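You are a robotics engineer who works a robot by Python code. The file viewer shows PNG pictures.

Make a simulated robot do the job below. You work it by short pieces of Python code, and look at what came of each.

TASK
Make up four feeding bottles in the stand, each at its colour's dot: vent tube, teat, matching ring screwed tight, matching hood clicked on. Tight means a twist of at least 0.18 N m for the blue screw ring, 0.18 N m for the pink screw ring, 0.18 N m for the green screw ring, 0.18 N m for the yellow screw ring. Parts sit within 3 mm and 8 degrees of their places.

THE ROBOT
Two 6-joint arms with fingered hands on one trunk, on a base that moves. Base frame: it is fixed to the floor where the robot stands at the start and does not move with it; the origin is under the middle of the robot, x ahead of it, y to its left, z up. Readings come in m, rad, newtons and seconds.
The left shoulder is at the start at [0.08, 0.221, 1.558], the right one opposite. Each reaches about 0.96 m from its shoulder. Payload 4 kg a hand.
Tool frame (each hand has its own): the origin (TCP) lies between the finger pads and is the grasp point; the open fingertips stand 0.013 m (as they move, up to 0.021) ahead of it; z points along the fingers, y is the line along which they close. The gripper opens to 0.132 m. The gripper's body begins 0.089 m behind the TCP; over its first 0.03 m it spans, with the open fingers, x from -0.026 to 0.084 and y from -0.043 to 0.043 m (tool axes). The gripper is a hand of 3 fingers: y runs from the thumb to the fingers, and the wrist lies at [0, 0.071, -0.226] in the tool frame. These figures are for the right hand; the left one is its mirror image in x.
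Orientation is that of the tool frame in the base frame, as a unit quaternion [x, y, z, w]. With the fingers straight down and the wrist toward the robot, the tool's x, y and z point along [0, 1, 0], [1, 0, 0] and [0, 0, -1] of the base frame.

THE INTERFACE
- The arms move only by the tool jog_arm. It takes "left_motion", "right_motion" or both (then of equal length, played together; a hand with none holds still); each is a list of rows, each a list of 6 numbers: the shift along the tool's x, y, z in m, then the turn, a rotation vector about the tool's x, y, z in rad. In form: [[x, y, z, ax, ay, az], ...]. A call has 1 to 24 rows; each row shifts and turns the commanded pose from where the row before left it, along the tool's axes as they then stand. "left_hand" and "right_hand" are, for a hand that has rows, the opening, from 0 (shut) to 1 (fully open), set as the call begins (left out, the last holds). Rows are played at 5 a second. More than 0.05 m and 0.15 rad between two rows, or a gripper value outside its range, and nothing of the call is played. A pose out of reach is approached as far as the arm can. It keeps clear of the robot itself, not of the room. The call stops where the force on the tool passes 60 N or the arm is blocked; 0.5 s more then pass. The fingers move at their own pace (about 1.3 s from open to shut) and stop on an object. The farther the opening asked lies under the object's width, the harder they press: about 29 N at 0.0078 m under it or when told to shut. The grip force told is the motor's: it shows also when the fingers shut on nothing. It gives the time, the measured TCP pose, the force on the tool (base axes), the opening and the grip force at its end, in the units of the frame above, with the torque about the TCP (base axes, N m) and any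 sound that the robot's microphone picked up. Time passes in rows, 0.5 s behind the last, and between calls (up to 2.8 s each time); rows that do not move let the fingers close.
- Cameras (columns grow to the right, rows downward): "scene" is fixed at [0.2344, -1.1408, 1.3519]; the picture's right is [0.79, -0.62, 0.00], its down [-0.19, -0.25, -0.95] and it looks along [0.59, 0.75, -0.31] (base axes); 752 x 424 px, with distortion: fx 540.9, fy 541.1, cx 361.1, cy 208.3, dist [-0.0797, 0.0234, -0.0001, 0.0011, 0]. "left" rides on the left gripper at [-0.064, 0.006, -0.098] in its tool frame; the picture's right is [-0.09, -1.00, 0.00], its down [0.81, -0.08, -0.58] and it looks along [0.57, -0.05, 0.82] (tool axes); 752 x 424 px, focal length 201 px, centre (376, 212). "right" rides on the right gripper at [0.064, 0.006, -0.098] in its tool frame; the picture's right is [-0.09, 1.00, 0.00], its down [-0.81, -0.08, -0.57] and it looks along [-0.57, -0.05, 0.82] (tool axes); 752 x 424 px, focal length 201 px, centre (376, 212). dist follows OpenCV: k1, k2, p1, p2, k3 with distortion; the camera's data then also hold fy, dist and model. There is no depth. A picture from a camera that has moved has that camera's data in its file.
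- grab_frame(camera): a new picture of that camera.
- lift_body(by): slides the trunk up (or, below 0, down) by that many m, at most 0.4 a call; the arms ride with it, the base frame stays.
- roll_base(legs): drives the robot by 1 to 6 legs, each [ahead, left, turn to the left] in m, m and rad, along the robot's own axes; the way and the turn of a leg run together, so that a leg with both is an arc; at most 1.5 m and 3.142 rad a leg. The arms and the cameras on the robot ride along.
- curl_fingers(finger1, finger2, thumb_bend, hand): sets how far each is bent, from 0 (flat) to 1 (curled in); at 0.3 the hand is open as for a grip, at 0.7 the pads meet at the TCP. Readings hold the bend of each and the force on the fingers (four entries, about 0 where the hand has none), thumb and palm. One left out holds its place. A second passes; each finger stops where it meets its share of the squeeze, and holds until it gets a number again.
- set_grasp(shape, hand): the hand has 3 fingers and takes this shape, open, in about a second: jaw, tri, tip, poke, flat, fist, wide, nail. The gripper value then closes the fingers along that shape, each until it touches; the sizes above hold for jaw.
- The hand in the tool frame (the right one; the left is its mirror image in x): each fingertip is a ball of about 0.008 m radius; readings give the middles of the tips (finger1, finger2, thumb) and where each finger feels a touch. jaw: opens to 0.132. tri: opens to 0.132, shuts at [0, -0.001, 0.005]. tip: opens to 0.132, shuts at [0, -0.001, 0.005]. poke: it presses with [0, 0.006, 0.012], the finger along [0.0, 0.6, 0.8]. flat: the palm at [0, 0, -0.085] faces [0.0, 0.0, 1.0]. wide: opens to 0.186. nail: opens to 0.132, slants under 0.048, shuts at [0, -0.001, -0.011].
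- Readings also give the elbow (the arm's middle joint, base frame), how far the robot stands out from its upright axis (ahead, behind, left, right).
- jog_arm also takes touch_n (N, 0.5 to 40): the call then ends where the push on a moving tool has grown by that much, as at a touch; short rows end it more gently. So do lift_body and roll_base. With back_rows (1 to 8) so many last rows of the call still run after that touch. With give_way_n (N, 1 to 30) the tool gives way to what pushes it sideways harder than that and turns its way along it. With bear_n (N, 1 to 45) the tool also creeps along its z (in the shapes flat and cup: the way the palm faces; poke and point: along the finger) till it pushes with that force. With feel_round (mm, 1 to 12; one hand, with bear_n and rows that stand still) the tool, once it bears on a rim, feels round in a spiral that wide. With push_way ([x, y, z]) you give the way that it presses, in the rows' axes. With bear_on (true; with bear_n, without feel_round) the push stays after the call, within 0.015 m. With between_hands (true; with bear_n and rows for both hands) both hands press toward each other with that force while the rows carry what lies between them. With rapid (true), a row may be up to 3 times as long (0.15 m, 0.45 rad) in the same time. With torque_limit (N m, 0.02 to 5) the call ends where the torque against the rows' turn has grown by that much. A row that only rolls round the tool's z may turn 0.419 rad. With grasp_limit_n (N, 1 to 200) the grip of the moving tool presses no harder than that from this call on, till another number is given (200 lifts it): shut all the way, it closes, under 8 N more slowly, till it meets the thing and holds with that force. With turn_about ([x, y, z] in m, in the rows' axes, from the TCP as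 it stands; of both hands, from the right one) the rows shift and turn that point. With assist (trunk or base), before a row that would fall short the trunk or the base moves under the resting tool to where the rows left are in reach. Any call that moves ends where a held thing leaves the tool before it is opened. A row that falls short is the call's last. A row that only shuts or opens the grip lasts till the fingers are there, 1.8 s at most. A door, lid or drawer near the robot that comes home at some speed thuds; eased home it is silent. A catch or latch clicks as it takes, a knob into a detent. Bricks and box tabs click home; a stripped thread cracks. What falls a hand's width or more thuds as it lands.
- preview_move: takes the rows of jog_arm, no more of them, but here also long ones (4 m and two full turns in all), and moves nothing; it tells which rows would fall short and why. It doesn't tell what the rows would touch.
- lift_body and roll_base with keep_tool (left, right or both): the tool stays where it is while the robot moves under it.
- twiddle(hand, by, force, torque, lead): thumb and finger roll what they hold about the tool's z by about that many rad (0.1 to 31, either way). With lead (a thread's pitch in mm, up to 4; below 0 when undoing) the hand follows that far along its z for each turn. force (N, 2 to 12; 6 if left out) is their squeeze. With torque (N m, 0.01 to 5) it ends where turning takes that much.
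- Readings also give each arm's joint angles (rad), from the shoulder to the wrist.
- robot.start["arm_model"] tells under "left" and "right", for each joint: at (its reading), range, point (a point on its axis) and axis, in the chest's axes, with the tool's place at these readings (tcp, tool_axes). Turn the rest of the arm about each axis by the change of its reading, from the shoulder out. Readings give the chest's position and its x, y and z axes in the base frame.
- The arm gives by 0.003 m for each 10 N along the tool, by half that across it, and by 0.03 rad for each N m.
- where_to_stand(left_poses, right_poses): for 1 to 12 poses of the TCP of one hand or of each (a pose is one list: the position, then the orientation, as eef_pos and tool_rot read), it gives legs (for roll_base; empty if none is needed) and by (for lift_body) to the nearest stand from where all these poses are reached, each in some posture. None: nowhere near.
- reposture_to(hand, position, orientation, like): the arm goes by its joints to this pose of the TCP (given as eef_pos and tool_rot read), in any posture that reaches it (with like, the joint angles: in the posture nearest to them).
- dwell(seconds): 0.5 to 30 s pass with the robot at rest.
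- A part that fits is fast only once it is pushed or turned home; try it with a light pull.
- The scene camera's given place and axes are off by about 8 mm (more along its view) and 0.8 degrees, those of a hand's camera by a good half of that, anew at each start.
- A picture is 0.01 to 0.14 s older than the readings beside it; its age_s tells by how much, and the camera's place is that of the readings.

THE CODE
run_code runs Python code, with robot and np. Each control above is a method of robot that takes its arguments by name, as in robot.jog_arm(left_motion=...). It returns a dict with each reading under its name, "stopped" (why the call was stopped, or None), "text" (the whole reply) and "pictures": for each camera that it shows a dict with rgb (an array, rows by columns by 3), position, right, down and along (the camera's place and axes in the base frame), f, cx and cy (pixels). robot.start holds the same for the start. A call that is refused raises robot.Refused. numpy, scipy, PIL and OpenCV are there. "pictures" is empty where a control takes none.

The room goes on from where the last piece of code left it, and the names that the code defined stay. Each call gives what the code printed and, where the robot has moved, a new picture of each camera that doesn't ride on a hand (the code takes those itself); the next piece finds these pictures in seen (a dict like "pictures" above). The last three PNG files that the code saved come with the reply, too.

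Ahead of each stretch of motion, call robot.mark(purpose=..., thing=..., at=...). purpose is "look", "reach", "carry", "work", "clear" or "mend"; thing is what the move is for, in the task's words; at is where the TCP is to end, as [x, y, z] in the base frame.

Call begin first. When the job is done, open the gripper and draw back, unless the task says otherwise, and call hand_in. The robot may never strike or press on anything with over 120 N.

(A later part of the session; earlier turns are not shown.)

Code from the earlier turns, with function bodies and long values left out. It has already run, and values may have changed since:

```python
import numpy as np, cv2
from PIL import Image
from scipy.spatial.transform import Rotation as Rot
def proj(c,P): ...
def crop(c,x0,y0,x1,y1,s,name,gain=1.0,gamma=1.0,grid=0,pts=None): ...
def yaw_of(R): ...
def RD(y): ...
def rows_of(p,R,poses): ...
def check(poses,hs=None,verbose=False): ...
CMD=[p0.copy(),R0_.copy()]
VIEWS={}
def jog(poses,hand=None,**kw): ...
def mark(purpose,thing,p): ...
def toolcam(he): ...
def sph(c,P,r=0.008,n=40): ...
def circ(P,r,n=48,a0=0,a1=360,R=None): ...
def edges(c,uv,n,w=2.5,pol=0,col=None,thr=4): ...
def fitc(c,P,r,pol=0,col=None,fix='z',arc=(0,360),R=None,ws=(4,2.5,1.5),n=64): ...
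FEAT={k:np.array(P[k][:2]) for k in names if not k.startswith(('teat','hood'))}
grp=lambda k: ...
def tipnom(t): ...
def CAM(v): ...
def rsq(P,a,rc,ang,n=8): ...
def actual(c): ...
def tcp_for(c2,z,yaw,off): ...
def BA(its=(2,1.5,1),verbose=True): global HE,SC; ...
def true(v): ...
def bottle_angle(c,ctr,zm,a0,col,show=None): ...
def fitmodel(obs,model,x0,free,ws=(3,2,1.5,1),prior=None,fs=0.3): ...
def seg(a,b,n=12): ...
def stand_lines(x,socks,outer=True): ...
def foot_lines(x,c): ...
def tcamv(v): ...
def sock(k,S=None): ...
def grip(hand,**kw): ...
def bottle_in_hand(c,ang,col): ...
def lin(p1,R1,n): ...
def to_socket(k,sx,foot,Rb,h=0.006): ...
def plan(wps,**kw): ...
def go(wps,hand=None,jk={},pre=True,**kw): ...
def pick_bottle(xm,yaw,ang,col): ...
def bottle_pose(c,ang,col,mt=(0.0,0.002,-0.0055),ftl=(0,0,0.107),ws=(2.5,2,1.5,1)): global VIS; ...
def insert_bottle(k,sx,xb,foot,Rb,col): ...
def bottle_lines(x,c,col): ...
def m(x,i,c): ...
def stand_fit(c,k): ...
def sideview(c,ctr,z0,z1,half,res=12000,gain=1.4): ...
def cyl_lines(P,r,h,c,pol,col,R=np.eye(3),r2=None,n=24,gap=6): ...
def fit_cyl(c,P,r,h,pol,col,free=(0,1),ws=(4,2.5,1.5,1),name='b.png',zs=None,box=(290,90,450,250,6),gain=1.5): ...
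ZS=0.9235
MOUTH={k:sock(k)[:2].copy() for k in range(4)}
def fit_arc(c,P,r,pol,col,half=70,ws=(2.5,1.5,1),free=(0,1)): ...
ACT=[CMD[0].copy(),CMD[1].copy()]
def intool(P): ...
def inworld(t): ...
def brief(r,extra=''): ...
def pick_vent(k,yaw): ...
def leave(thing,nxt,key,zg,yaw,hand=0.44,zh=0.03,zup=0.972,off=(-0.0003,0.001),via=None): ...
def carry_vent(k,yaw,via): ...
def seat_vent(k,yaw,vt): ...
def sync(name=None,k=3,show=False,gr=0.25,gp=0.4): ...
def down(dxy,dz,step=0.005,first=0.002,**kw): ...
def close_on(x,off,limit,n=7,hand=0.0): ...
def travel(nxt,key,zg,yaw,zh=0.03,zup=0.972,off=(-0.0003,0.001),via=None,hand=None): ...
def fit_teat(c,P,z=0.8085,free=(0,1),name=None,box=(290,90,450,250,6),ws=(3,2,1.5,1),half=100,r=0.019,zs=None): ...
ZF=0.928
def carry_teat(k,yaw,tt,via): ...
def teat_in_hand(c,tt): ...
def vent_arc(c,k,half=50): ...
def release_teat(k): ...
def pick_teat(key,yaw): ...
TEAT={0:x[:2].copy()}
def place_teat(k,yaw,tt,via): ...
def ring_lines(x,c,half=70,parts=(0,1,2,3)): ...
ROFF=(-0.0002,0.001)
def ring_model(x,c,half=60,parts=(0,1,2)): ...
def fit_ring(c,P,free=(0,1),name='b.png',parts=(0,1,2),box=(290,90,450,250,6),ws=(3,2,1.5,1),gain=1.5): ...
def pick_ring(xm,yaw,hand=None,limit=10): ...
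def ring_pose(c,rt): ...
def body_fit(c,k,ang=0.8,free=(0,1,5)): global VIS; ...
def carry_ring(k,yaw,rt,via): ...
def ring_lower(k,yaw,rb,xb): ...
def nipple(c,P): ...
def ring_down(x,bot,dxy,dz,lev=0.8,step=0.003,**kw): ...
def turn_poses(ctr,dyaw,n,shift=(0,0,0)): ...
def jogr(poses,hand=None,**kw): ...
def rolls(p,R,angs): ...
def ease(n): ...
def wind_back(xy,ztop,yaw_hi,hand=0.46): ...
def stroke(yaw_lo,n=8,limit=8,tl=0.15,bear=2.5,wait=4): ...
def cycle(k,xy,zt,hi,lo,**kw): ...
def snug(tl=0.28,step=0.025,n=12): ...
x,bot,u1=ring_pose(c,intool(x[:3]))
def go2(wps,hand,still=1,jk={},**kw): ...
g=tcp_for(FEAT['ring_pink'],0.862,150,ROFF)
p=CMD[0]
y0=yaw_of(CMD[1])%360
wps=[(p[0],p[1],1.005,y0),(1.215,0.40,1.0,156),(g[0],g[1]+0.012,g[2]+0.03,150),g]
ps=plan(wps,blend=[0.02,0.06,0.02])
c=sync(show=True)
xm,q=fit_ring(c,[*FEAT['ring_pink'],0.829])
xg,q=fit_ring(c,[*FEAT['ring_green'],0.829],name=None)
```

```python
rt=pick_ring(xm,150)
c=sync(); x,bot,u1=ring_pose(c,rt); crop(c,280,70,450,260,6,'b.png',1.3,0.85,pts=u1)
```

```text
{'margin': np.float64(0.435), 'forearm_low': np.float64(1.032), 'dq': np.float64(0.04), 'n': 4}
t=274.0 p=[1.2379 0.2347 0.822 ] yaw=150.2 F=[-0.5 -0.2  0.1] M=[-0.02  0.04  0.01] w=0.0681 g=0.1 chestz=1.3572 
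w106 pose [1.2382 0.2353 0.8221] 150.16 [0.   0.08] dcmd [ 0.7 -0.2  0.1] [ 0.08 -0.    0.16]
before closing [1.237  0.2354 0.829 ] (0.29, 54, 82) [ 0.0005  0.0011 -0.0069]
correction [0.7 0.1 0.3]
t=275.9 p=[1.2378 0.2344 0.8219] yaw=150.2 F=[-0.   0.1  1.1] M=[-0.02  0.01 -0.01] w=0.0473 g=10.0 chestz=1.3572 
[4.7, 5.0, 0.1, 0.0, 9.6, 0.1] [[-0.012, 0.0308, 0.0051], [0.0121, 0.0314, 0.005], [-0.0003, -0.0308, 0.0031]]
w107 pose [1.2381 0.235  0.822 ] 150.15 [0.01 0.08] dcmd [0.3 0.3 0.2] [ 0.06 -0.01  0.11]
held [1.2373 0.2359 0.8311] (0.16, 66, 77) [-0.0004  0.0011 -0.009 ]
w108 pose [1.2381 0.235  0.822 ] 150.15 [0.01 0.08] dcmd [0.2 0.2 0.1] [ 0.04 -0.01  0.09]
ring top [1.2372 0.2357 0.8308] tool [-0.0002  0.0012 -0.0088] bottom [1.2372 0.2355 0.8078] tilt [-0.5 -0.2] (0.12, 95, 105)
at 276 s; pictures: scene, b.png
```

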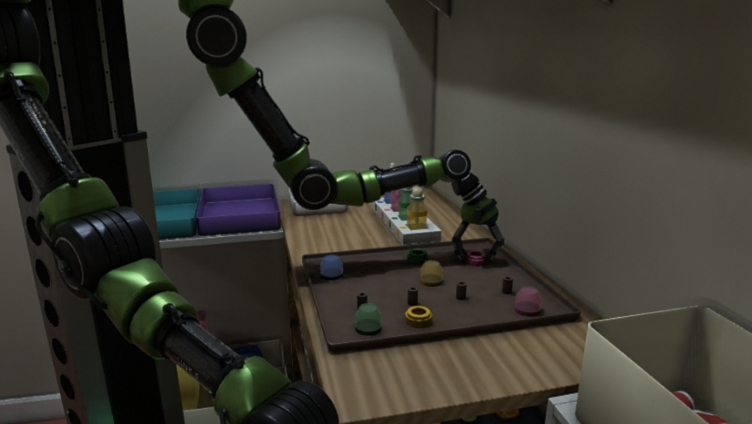

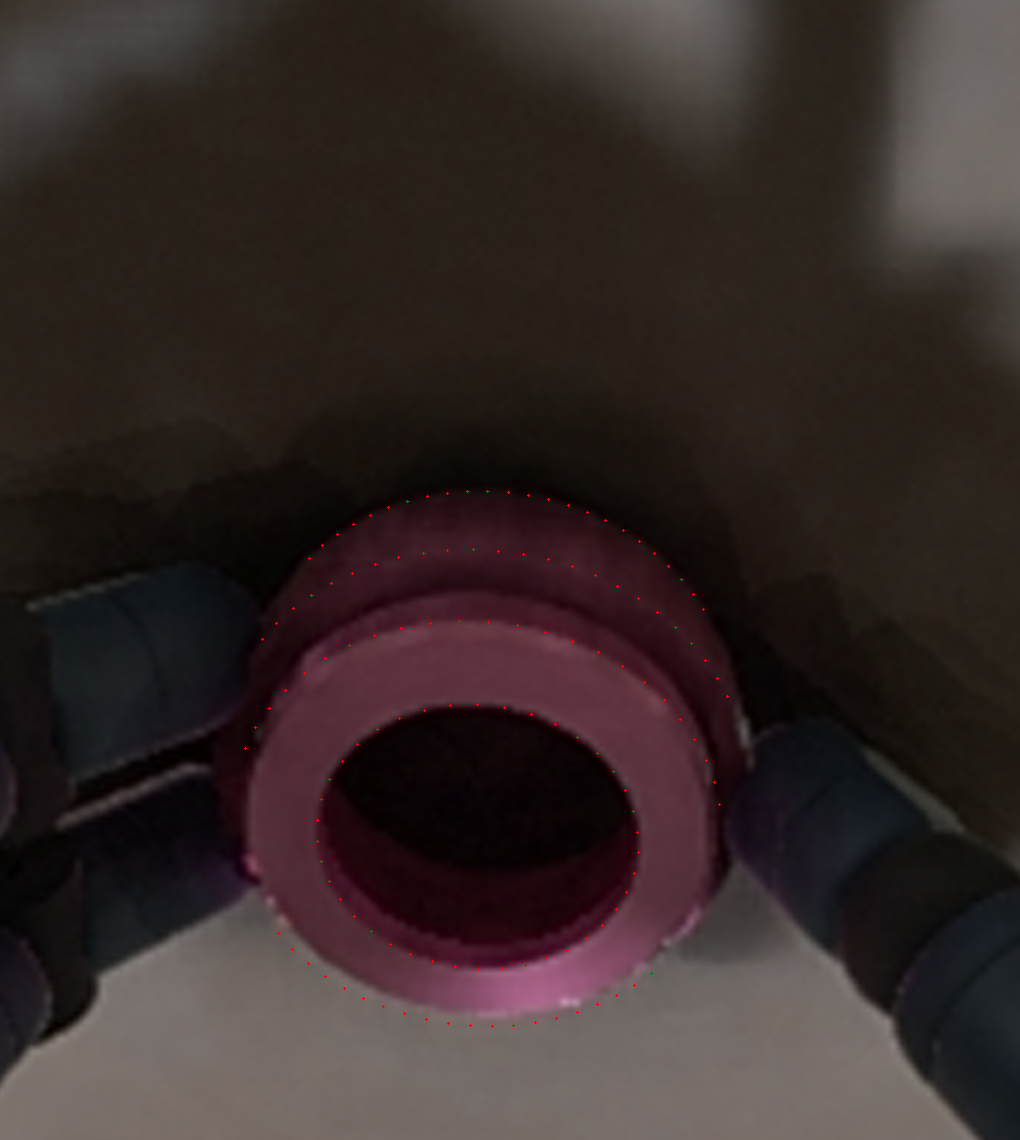

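```python
for n in ['w105','w106','w107']:
    cc=CAM(n)
    print(n,fit_ring(cc,[1.237,0.2355,0.829],free=(0,1,2),name=None,ws=(2.5,1.5,1)),fit_ring(cc,[1.237,0.2355,0.829],free=(0,1),name=None,ws=(2.5,1.5,1)))
a=crop(CAM('w106'),300,140,430,255,6,None,2.0,0.8); b=crop(CAM('w107'),300,140,430,255,6,None,2.0,0.8)
Image.fromarray(np.hstack([a,b])).save('a.png')
```

```text
w105 (array([1.237 , 0.2368, 0.8312]), (0.22, 65, 84)) (array([1.2367, 0.2361, 0.829 ]), (0.29, 55, 81))
w106 (array([1.2373, 0.236 , 0.8304]), (0.15, 71, 80)) (array([1.237 , 0.2354, 0.829 ]), (0.29, 54, 82))
w107 (array([1.2373, 0.2359, 0.8311]), (0.16, 66, 77)) (array([1.2366, 0.2351, 0.829 ]), (0.34, 46, 78))
at 276 s; pictures: a.png
```

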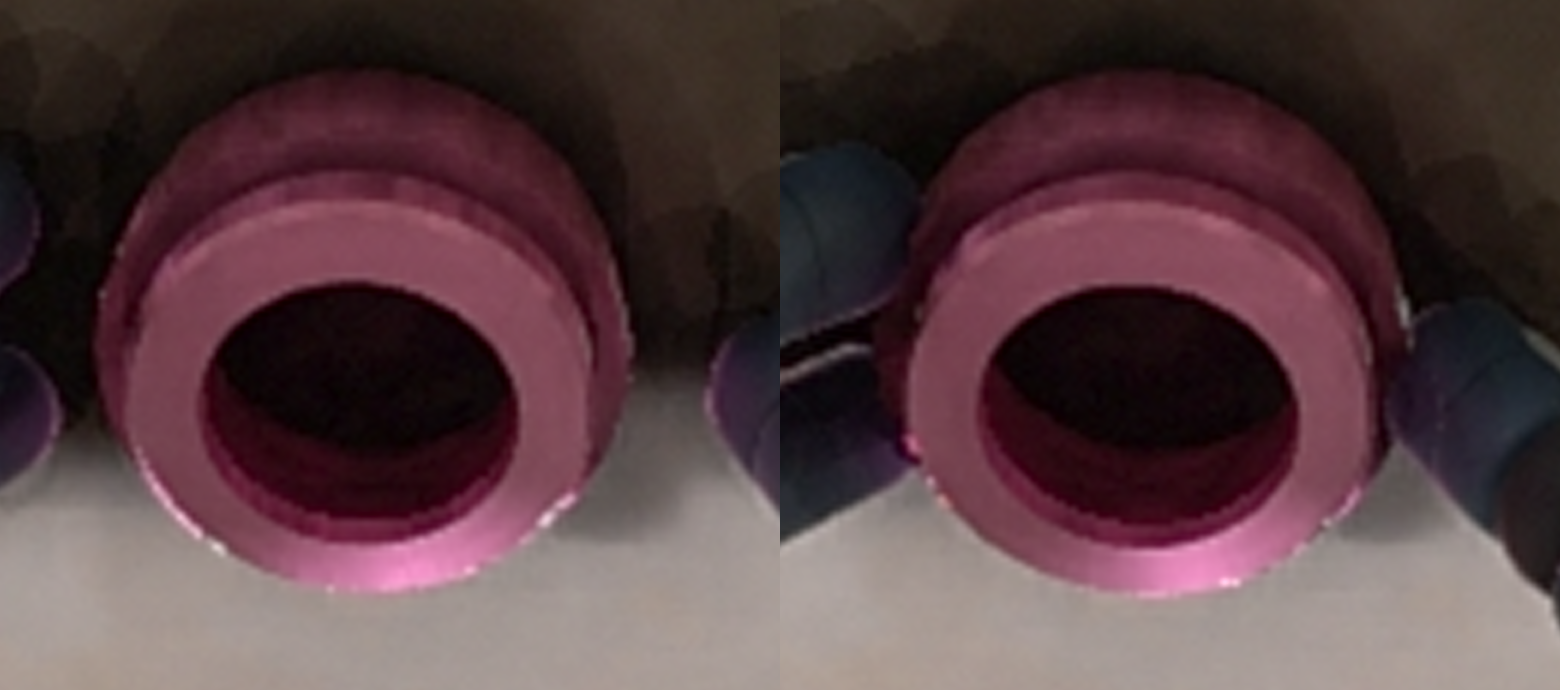

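```python
for n in ['w105','w106','w107']:
    cc=CAM(n); print(n,fit_arc(cc,[1.237,0.2355,0.806],0.0265,0,None,half=55,ws=(2,1.5,1)), fitmodel([cc],lambda x,i,c:[(circ(x[:3],x[3],40),[x[:3]],-1,None)],[1.237,0.2355,0.8295,0.0152],[0,1,3],ws=(2,1.5,1)))
for n in list(VIEWS)[-26:]:
    p_=VIEWS[n]['rd'][0]
    if p_[2]<0.87 and int(n[1:])<100:
        cc=CAM(n)
        try: print(n,p_,fit_ring(cc,[*FEAT['ring_blue'],0.829],free=(0,1,2),name=None,ws=(3,2.5,1.5,1)),fit_arc(cc,[*FEAT['ring_blue'],0.806],0.0265,0,None,half=55,ws=(2,1.5,1)))
        except Exception as e: print(n,e)
```

```text
w105 (array([1.2366, 0.2362, 0.806 , 0.0265]), (0.15, 33, 36)) (array([1.2366, 0.2361, 0.8295, 0.0154]), (0.09, 40, 40))
w106 (array([1.2369, 0.2354, 0.806 , 0.0265]), (0.14, 34, 36)) (array([1.237 , 0.2355, 0.8295, 0.0154]), (0.09, 40, 40))
w107 (array([1.2369, 0.2351, 0.806 , 0.0265]), (0.13, 36, 36)) (array([1.2367, 0.235 , 0.8295, 0.0155]), (0.08, 40, 40))
w85 [1.2448 0.3143 0.8561] (array([1.2447, 0.3155, 0.8312]), (0.17, 76, 85)) (array([1.2444, 0.3147, 0.806 , 0.0265]), (0.23, 29, 33))
w86 [1.2475 0.3155 0.8219] (array([1.2458, 0.3157, 0.831 ]), (0.19, 75, 86)) (array([1.2452, 0.3149, 0.806 , 0.0265]), (0.25, 18, 22))
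w87 [1.2475 0.3155 0.8217] (array([1.247 , 0.3155, 0.8314]), (0.21, 81, 85)) (array([1.247 , 0.3147, 0.806 , 0.0265]), (0.22, 28, 31))
at 276 s; pictures: none, as the robot has not moved
```

```python
rt=intool([1.2369,0.2351,0.806])-[0,0,0.023]; print(rt)
x,bot,xt,xb=carry_ring(1,200,rt,[0.90,(1.215,0.39,1.0,166)])
```

```text
[ 0.0005  0.0011 -0.007 ]
{'margin': np.float64(0.106), 'forearm_low': np.float64(1.033), 'dq': np.float64(0.09), 'n': 15}
t=279.4 p=[1.1419 0.6071 0.9826] yaw=199.8 F=[ 0.2  0.3 -0.7] M=[0.04 0.01 0.  ] w=0.0473 g=9.9 chestz=1.3553 
w109 pose [1.1417 0.6059 0.9825] 199.85 [-0.02 -0.13] dcmd [-0.7  1.8  1.5] [-0.13  0.02 -0.15]
ring top [1.141  0.6047 0.9888] tool [ 0.0009  0.0011 -0.0062] bottom [1.1411 0.6048 0.9658] tilt [ 0.5 -0.1] (0.19, 92, 114)
teat [1.1418 0.6029 0.928  0.0191] (0.07, 36, 36) was [1.1428 0.602 ] mouth [1.1403 0.6044]
bottle by its band [1.1419 0.6045] 1.3 (0.23, 22, 29)
at 279 s; pictures: scene, b.png
```

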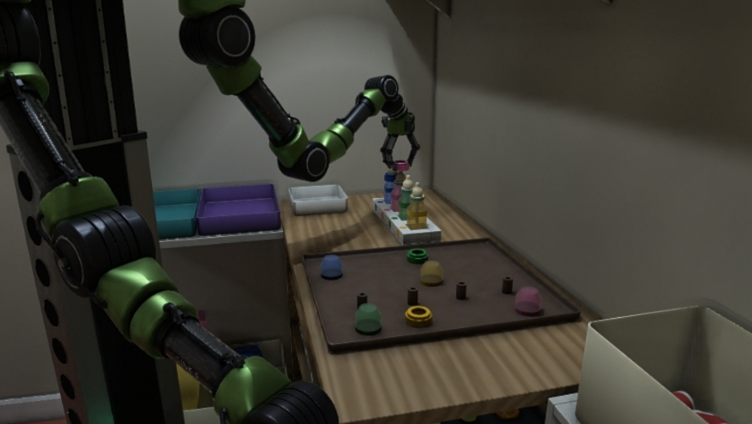

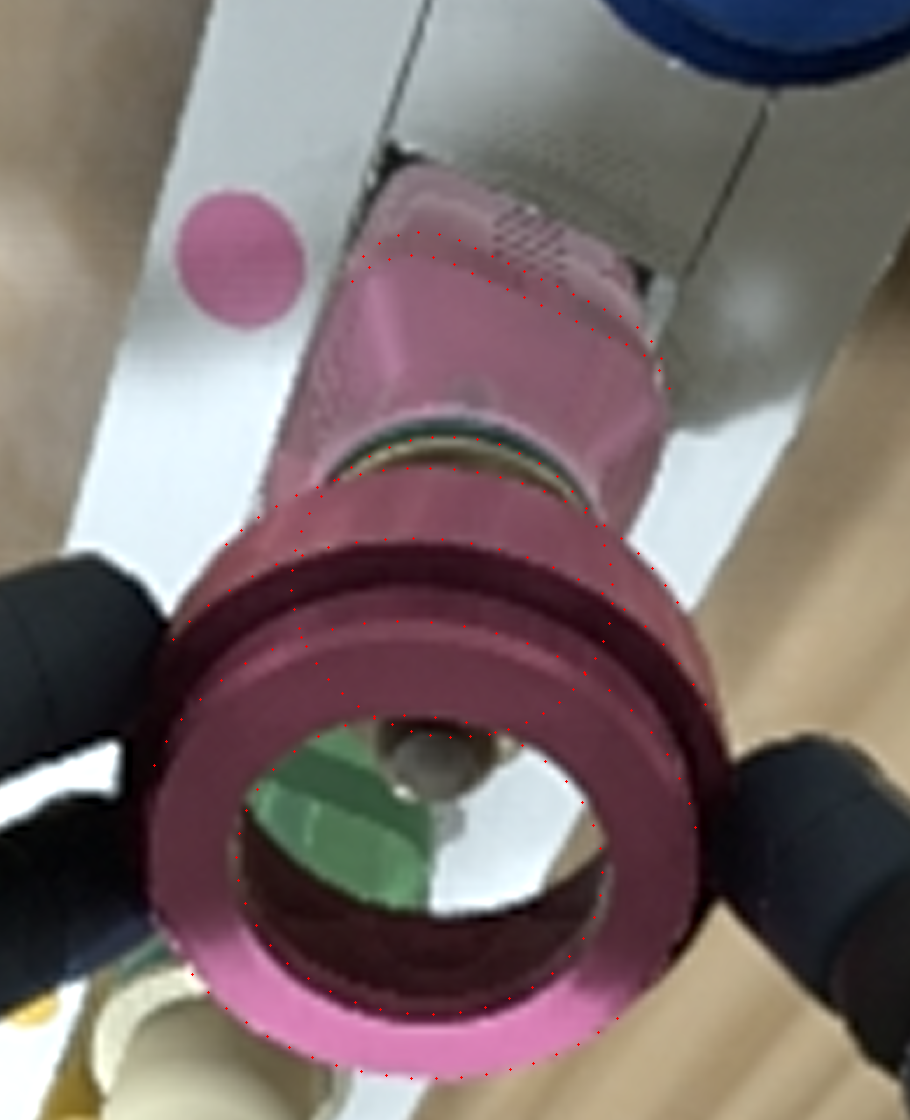

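```python
c=CAM(list(VIEWS)[-1])
crop(c,338,132,394,166,24,'a.png',1.3,0.85)
def arcs(c,k,half=42):
    out={}
    for nm,z,r,pol,col in [('teat',ZF,0.0191,1,None),('vent',ZS,0.0192,-1,[1,0.2,0.6]),('neck',0.9175,0.0192,0,None)]:
        try: xx,q=fit_arc(c,[*(TEAT[k] if nm=='teat' else MOUTH[k]),z],r,pol,col,half=half,ws=(1.5,1.2,1)); out[nm]=xx; print(nm,xx,q)
        except Exception as e: print(nm,e)
    return out
o=arcs(c,1)
d=c['position']-np.array([*MOUTH[1],ZS]); a=np.degrees(np.arctan2(d[1],d[0]))
crop(c,338,132,394,166,24,'b.png',1.3,0.85,pts=np.vstack([proj(c,circ(v[:3],v[3],36,a-45,a+45)) for v in o.values()]))
```

```text
teat [1.1418 0.6029 0.928  0.0191] (0.07, 36, 36)
vent [1.1414 0.6033 0.9235 0.0192] (0.1, 36, 36)
neck [1.1384 0.6044 0.9175 0.0192] (0.4, 14, 26)
at 279 s; pictures: a.png, b.png
```

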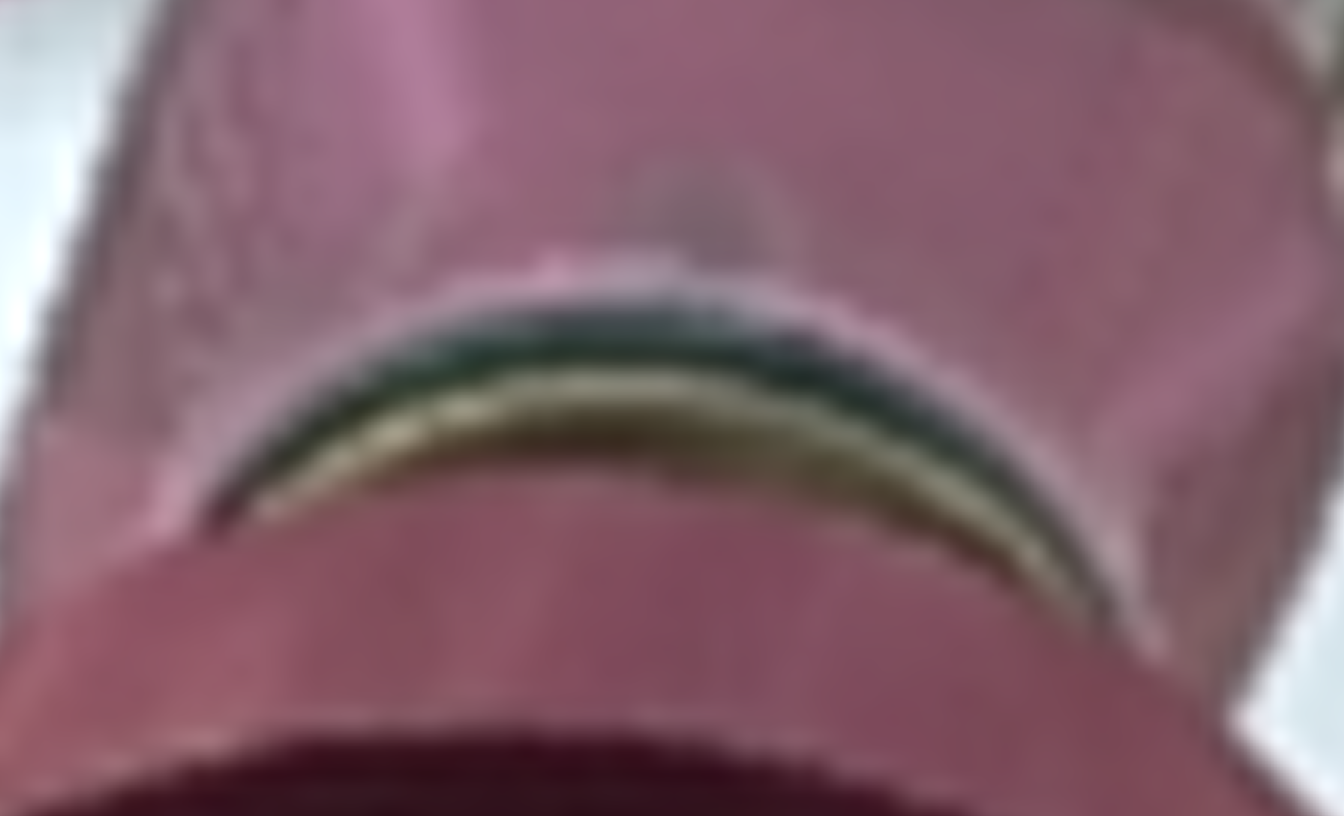

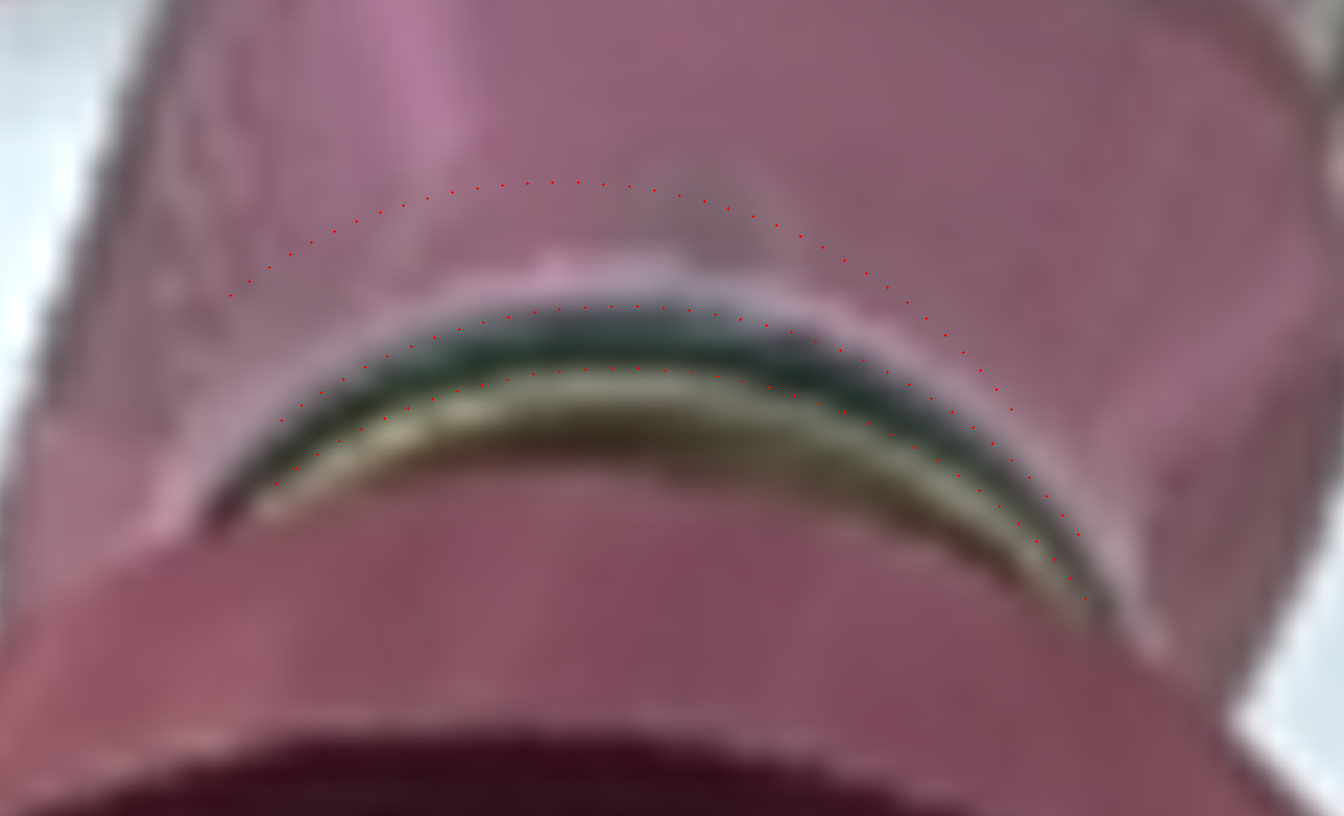

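```python
rb=np.array([0.0007,0.0011,0.016]); ctr=np.array([1.1415,0.6036])
CMD[0][:2]=ACT[0][:2]; CMD[0][2]=ACT[0][2]-0.0005
r=go([tcp_for(ctr,0.935+rb[2],200,rb[:2])])
c=sync(); x,bot,u1=ring_pose(c,rb-[0,0,0.023]); xb,u2=body_fit(c,1); print(inworld(rb),(ctr-inworld(rb)[:2])*1000)
crop(c,300,85,430,245,7,'b.png',1.3,0.85,pts=np.vstack([u1,u2]))
```

```text
{'margin': np.float64(0.115), 'forearm_low': np.float64(1.051), 'dq': np.float64(0.03), 'n': 3}
t=280.4 p=[1.1438 0.6022 0.9488] yaw=199.8 F=[ 1.2  0.6 -0.1] M=[-0.02  0.   -0.02] w=0.0473 g=10.1 chestz=1.3553 
w110 pose [1.1432 0.6028 0.9494] 199.87 [-0.04 -0.07] dcmd [ 0.9 -1.8 -1.6] [-0.07  0.04 -0.13]
ring top [1.1425 0.6016 0.9558] tool [ 0.0009  0.0011 -0.0064] bottom [1.1424 0.6019 0.9328] tilt [0.7 0.1] (0.23, 99, 121)
bottle by its band [1.1386 0.6037] 1.8 (0.2, 24, 27)
[1.1424 0.6017 0.9334] [-0.8598  1.8626]
at 280 s; pictures: scene, b.png
```

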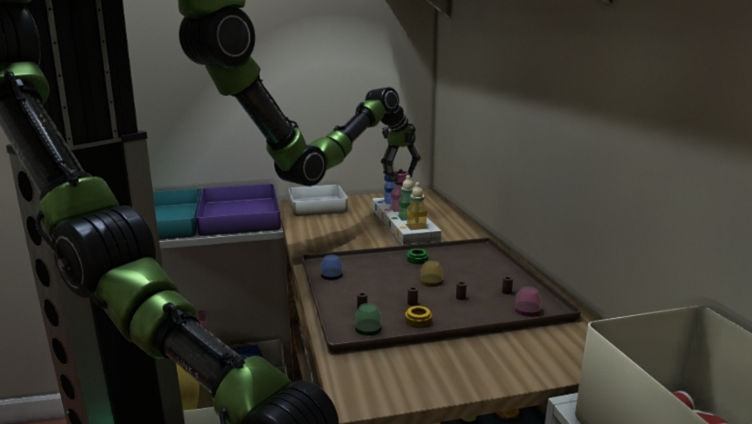

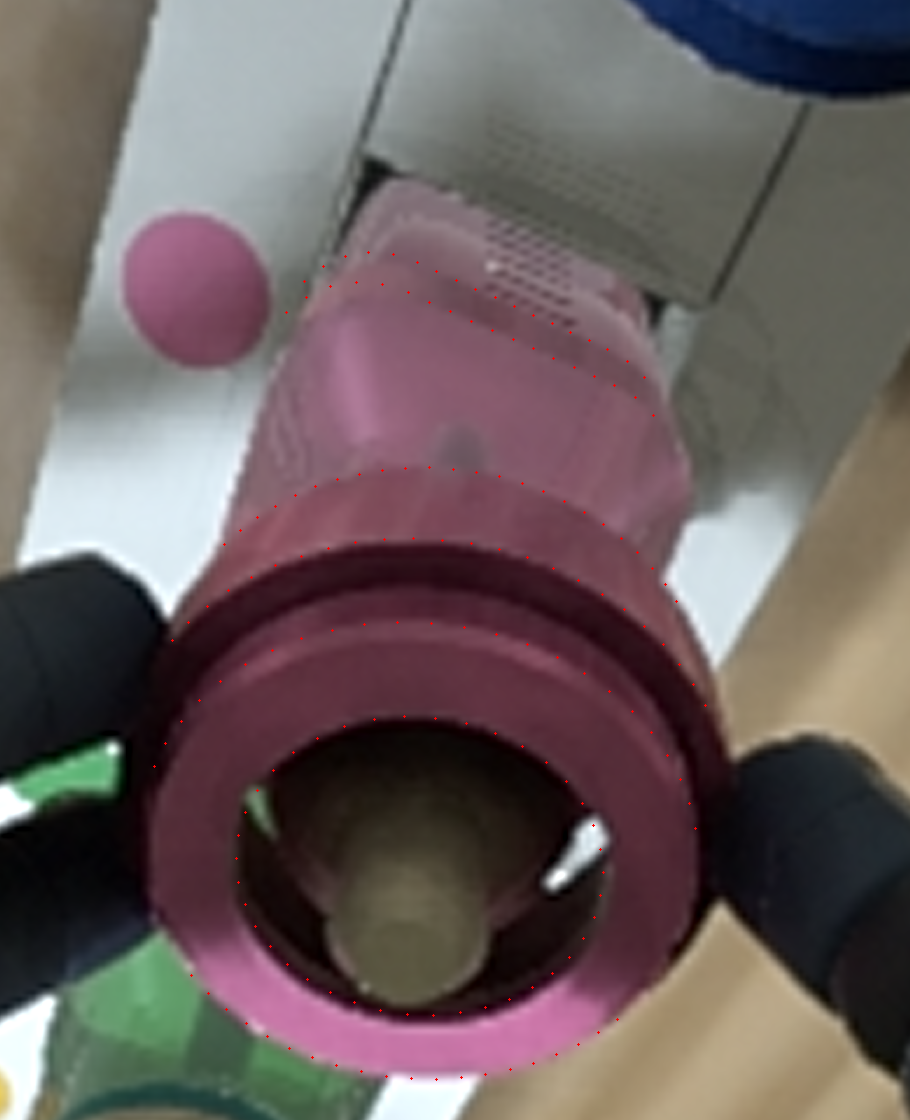

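```python
CMD[0]=ACT[0].copy(); e=ctr-inworld(rb)[:2]
def seat(e,dz,e2=(0,0),step=0.0025,touch=3):
    R=CMD[1].copy(); p1=CMD[0]+[e[0],e[1],0]; n=int(np.ceil(dz/step)); ps=[(p1,R),(p1-[0,0,0.0005],R)]
    for i in range(n):
        d=dz*(i+1)/n; t=np.clip((d-0.005)/0.004,0,1); ps.append((p1+[e2[0]*t,e2[1]*t,-d],R))
    return jog(ps,touch_n=touch)
r=seat(e,0.019,(-0.0003,0.0004))
c=sync(); x,bot,u1=ring_pose(c,rb-[0,0,0.023]); xb,u2=body_fit(c,1); print(inworld(rb))
crop(c,300,85,430,245,7,'b.png',1.3,0.85,pts=np.vstack([u1,u2]))
```

```text
t=282.3 p=[1.1426 0.6051 0.9454] yaw=199.8 F=[-0.8  0.6  1.2] M=[-0.05 -0.   -0.03] w=0.0473 g=10.3 chestz=1.3553 
   | stopped in row 7 (left hand): the force on the tool changed by as much as was asked; the commanded pose now lies on the row's line, as far along as the tool got
w111 pose [1.1425 0.6057 0.9455] 199.87 [ 0.02 -0.11] dcmd [ 0.5  0.6 15.1] [-0.09 -0.03 -0.1 ]
ring top [1.1417 0.6051 0.9524] tool [ 0.0003  0.001  -0.0069] bottom [1.1421 0.6042 0.9295] tilt [-2.3 -1. ] (0.17, 96, 118)
bottle by its band [1.142  0.6037] 2.3 (0.24, 29, 33)
[1.1417 0.6046 0.9295]
at 282 s; pictures: scene, b.png
```

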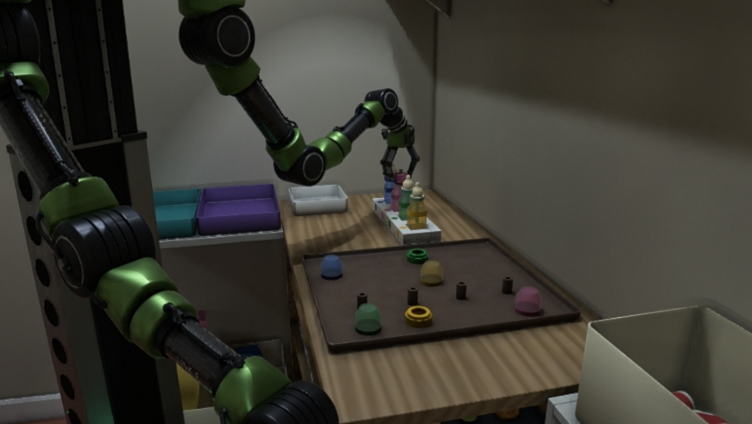

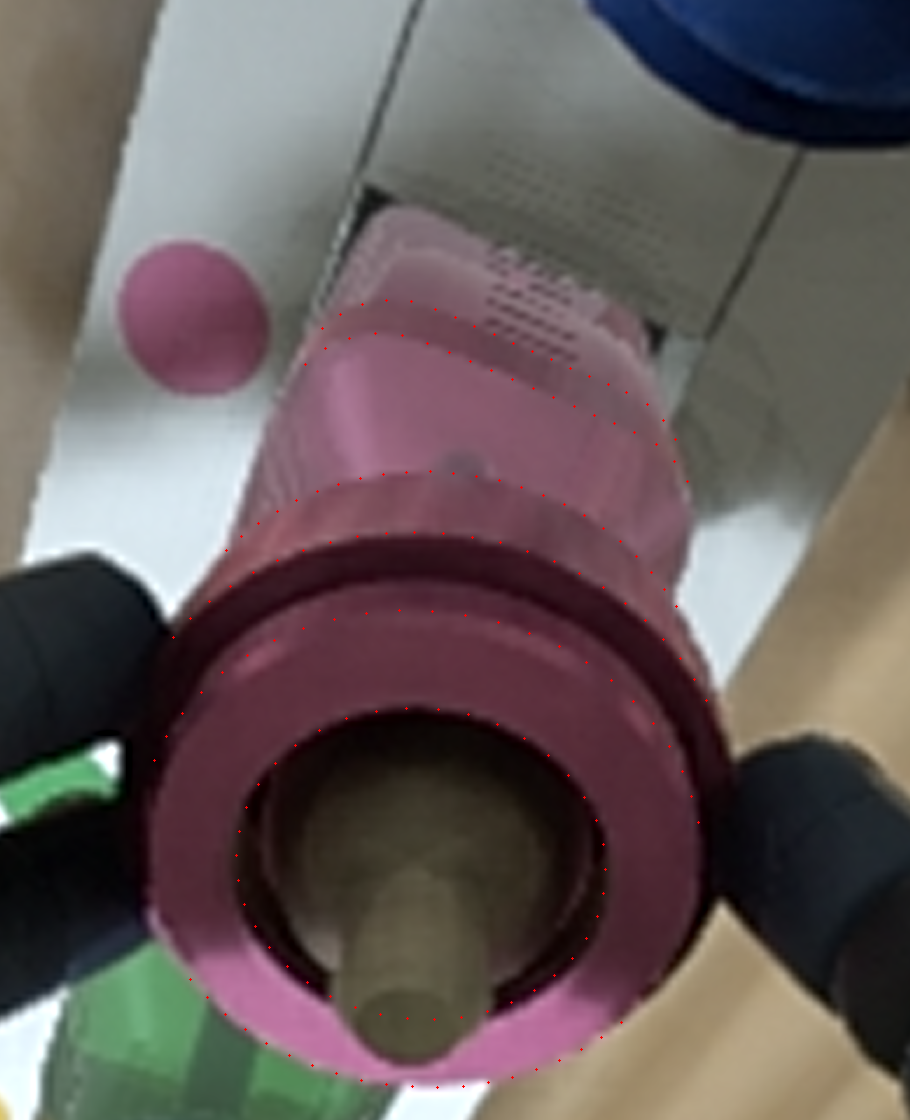

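```python
for n in ['w109','w110','w111','w94','w95','w97','w104']:
    cc=CAM(n); k=1 if int(n[1:])>105 else 0
    try: print(n,nipple(cc,[*TEAT[k],0.968]))
    except Exception as ex: print(n,ex)
```

```text
w109 (array([1.1433, 0.6029, 0.964 ]), (0.42, 6, 11))
w110 (array([1.1418, 0.6024, 0.964 ]), (0.22, 18, 21))
w111 (array([1.1429, 0.601 , 0.964 ]), (0.26, 6, 10))
w94 (array([1.1385, 0.6885, 0.964 ]), (0.27, 8, 14))
w95 (array([1.1374, 0.688 , 0.964 ]), (0.48, 5, 10))
w97 (array([1.1365, 0.6894, 0.964 ]), (0.72, 5, 13))
w104 (array([1.1376, 0.6889, 0.964 ]), (0.16, 5, 8))
at 282 s; pictures: none, as the robot has not moved
```

```python
def reseat(x,bot,tgt,tgt2,lift=0.0012,lev=0.8,zend=0.913,touch=3,zsw=(0.9268,0.9248)):
    dR=Rot.from_rotvec([-lev*x[3],-lev*x[4],0]).as_matrix(); R1=dR@CMD[1]; o=dR@(ACT[0]-bot)
    ps=[]
    if lift: ps=[(bot+[0,0,lift]+o,R1)]
    z=bot[2]+lift; ps+=[(np.array([*tgt,z])+o,R1)]*2
    while z>zend+1e-4:
        z=max(zend,z-0.002); t=np.clip((zsw[0]-z)/(zsw[0]-zsw[1]),0,1)
        ps.append((np.array([*(np.array(tgt)*(1-t)+np.array(tgt2)*t),z])+o,R1))
    return jog(ps,touch_n=touch)
CMD[0]=ACT[0]-[0,0,0.0004]
mark('mend','pink screw ring onto its bottle',(1.1425,0.6045,0.933))
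r=reseat(x,bot,(1.1418,0.6026),(1.1413,0.6037))
c=sync(); x,bot,u1=ring_pose(c,rb-[0,0,0.023]); xb,u2=body_fit(c,1); print(inworld(rb))
crop(c,300,85,430,245,7,'b.png',1.3,0.85,pts=np.vstack([u1,u2]))
```

```text
t=284.0 p=[1.1418 0.6037 0.9464] yaw=199.9 F=[-0.7 -0.2  2.2] M=[-0.06  0.01 -0.04] w=0.0473 g=10.3 chestz=1.3553 
   | stopped in row 6 (left hand): the force on the tool changed by as much as was asked; the commanded pose now lies on the row's line, as far along as the tool got
w112 pose [1.1422 0.6037 0.9462] 199.93 [-0.64  1.8 ] dcmd [ 0.3 -0.9 17.1] [-0.01 -0.13 -0.02]
ring top [1.1415 0.603  0.9531] tool [ 0.0002  0.0009 -0.0069] bottom [1.1414 0.6025 0.9301] tilt [-1.2  0.4] (0.19, 95, 117)
bottle by its band [1.1382 0.6027] 2.9 (0.16, 25, 32)
[1.1413 0.6032 0.9302]
at 284 s; pictures: scene, b.png
```

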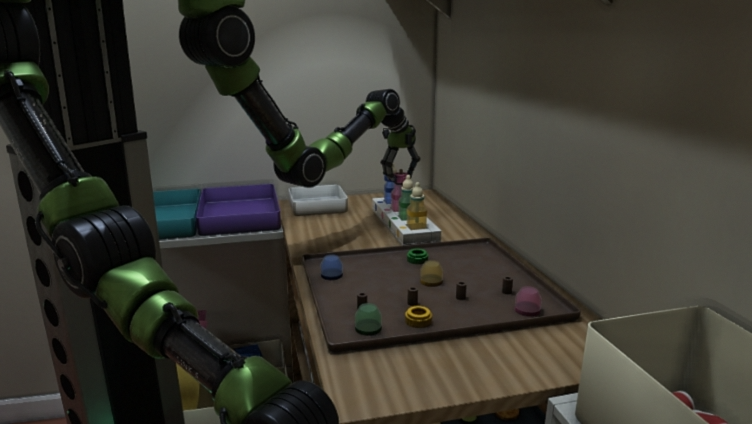

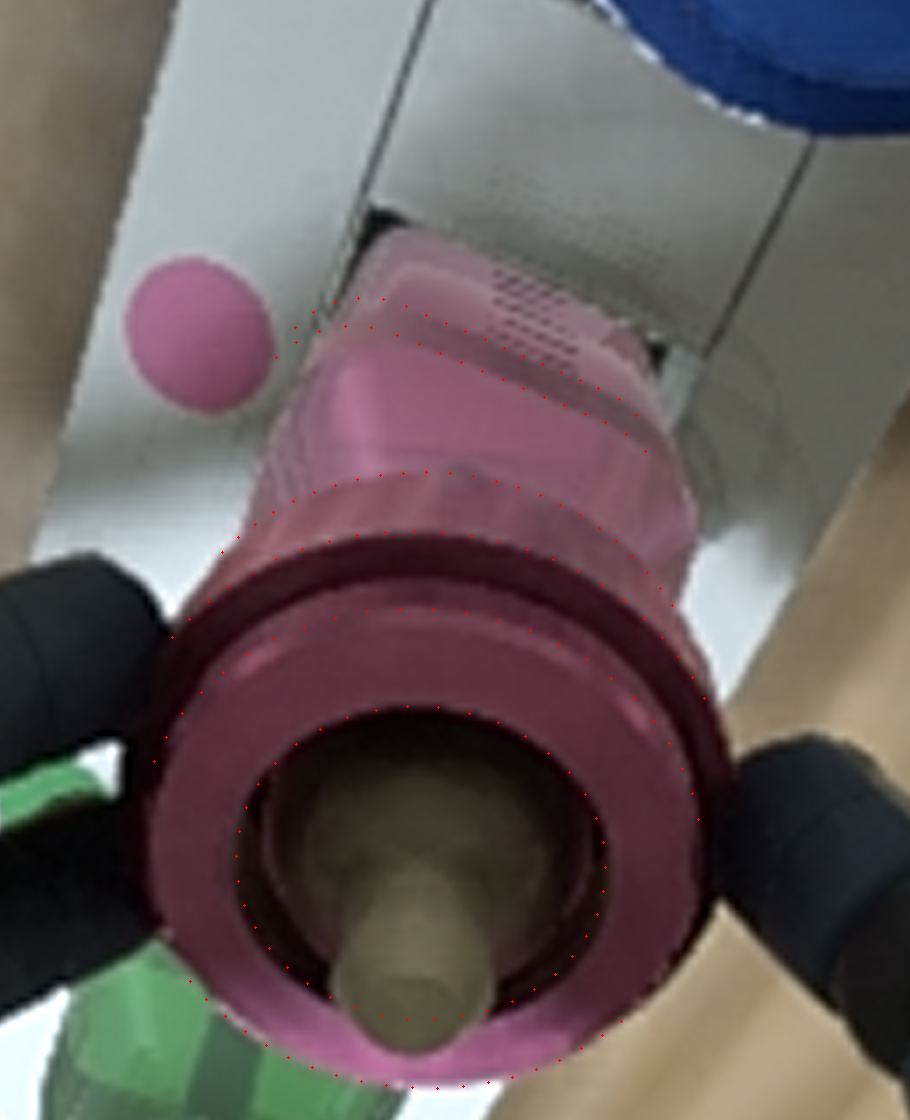

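```python
CMD[0]=ACT[0]-[0,0,0.0006]
dR=Rot.from_rotvec([-0.8*x[3],-0.8*x[4],0]).as_matrix(); R1=dR@CMD[1]; p1=bot+dR@(ACT[0]-bot)+[0,0,0.004]
r=jog([(p1,R1)])
c=sync(); x,bot,u1=ring_pose(c,rb-[0,0,0.023]); xb,u2=body_fit(c,1); xn,q=nipple(c,[1.142,0.602]); print(xn,q)
Image.fromarray(np.hstack([crop(CAM(n),325,175,395,245,8,None,2.2,0.8) for n in ['w110','w111',list(VIEWS)[-1]]])).save('a.png')
crop(c,300,85,430,245,7,'b.png',1.3,0.85,pts=np.vstack([u1,u2,proj(c,sph(c,xn,0.0061,36))]))
```

```text
t=284.6 p=[1.1413 0.602  0.9486] yaw=200.0 F=[-0.2 -0.2  0.3] M=[0.   0.   0.01] w=0.0473 g=10.1 chestz=1.3553 
w113 pose [1.1417 0.6026 0.9487] 199.95 [-0.57  2.82] dcmd [-0.5 -0.9 -1.6] [0.06 0.11 0.  ]
ring top [1.1412 0.6011 0.9548] tool [ 0.0009  0.0009 -0.0062] bottom [1.1411 0.6022 0.9318] tilt [2.7 0.3] (0.21, 97, 114)
bottle by its band [1.1391 0.6052] -1.2 (0.38, 14, 23)
[1.1416 0.6036 0.964 ] (0.24, 17, 22)
at 285 s; pictures: scene, a.png, b.png
```

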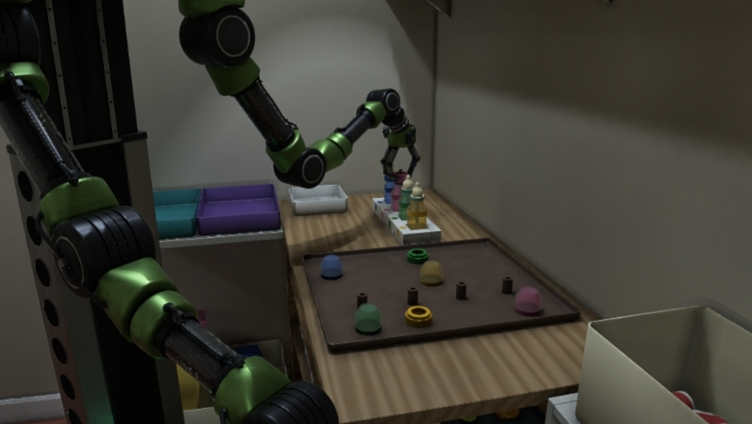

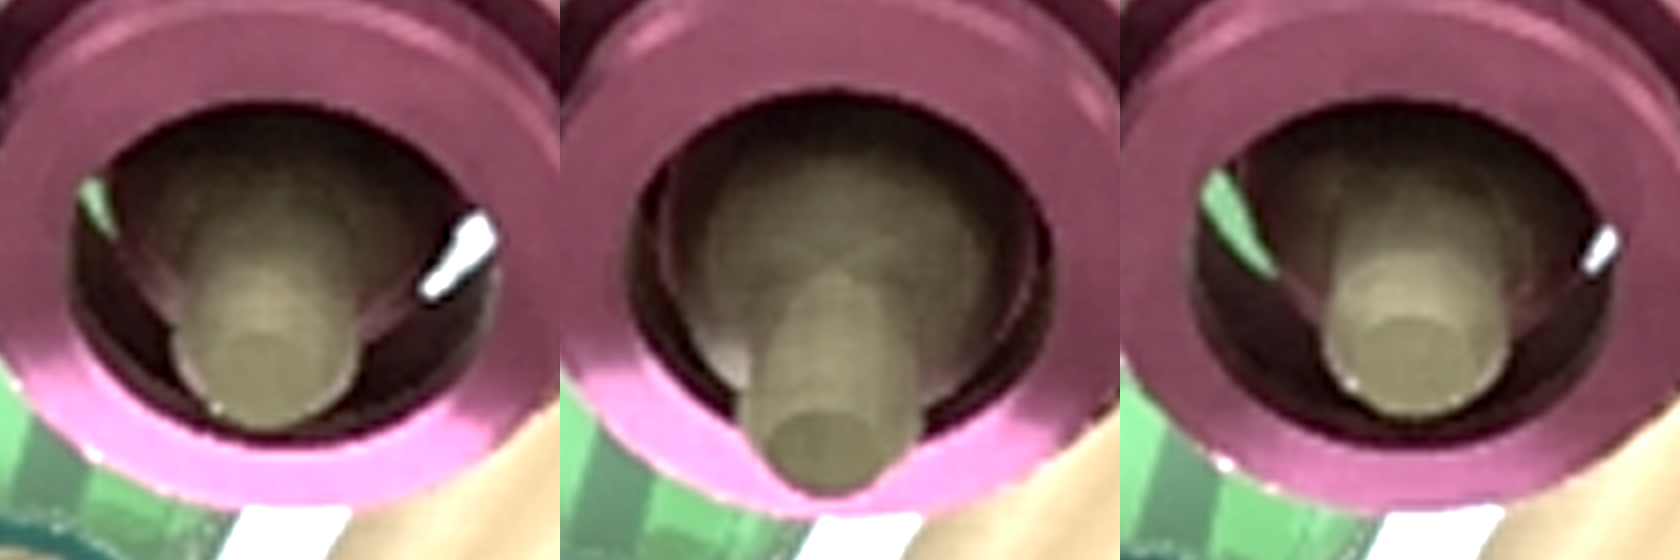

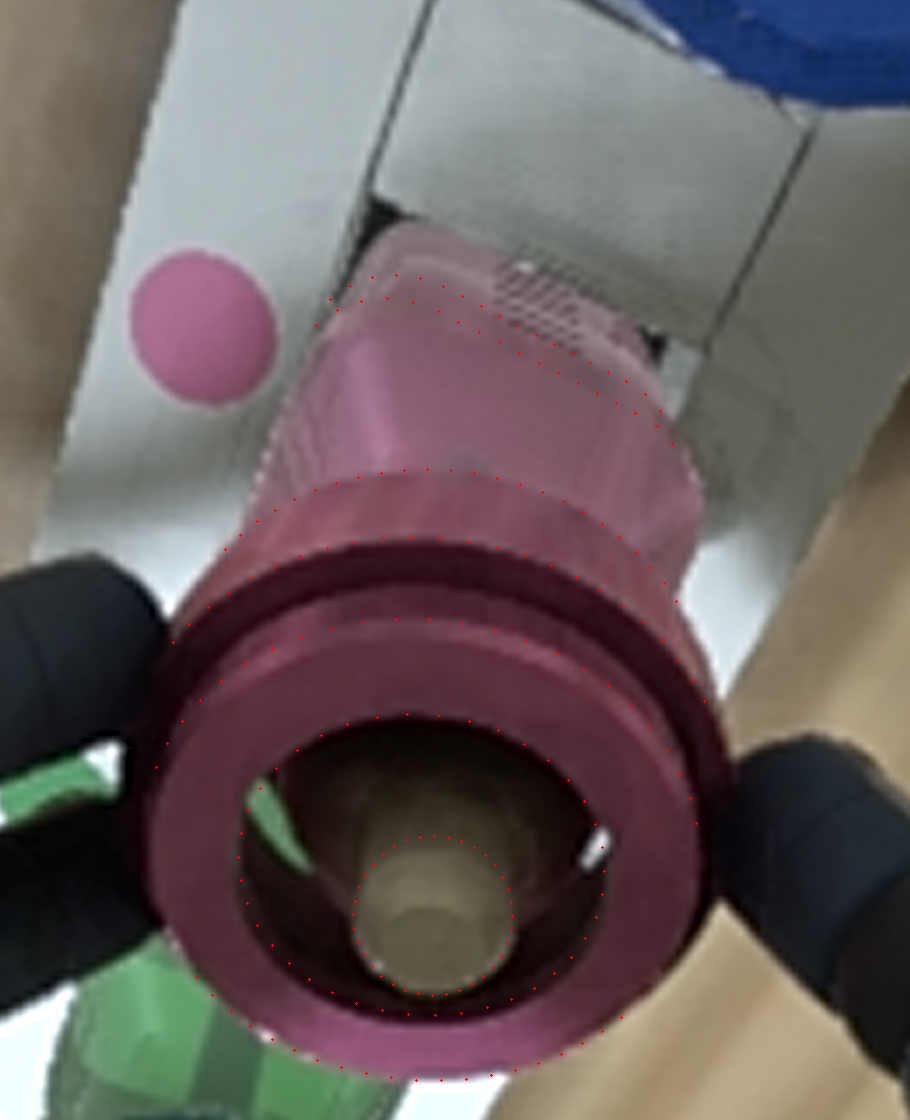

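```python
CMD[0]=ACT[0]+[0.0002,0.0003,0.0006]
g=tcp_for((1.1415,0.6030),0.9325+rb[2],200,rb[:2])
r=jog([(np.array(g[:3]),RD(200))]*2)
c=sync(); x,bot,u1=ring_pose(c,rb-[0,0,0.023]); xn,q=nipple(c,[1.142,0.603]); print(xn,q,inworld(rb))
crop(c,300,85,430,245,7,'b.png',1.3,0.85,pts=np.vstack([u1,proj(c,sph(c,xn,0.0061,36))]))
```

```text
t=285.4 p=[1.1427 0.6024 0.948 ] yaw=199.9 F=[ 0.1 -0.3 -0.6] M=[ 0.02 -0.04 -0.01] w=0.0473 g=10.2 chestz=1.3553 
w114 pose [1.1423 0.6025 0.9485] 199.87 [-0.02 -0.16] dcmd [ 0.  -1.5  0. ] [-0.16  0.02 -0.13]
ring top [1.1417 0.6015 0.955 ] tool [ 0.0008  0.0009 -0.0065] bottom [1.1417 0.6012 0.932 ] tilt [-0.5  0.1] (0.22, 95, 123)
[1.1417 0.6029 0.964 ] (0.27, 17, 22) [1.1415 0.6014 0.9325]
at 285 s; pictures: scene, b.png
```

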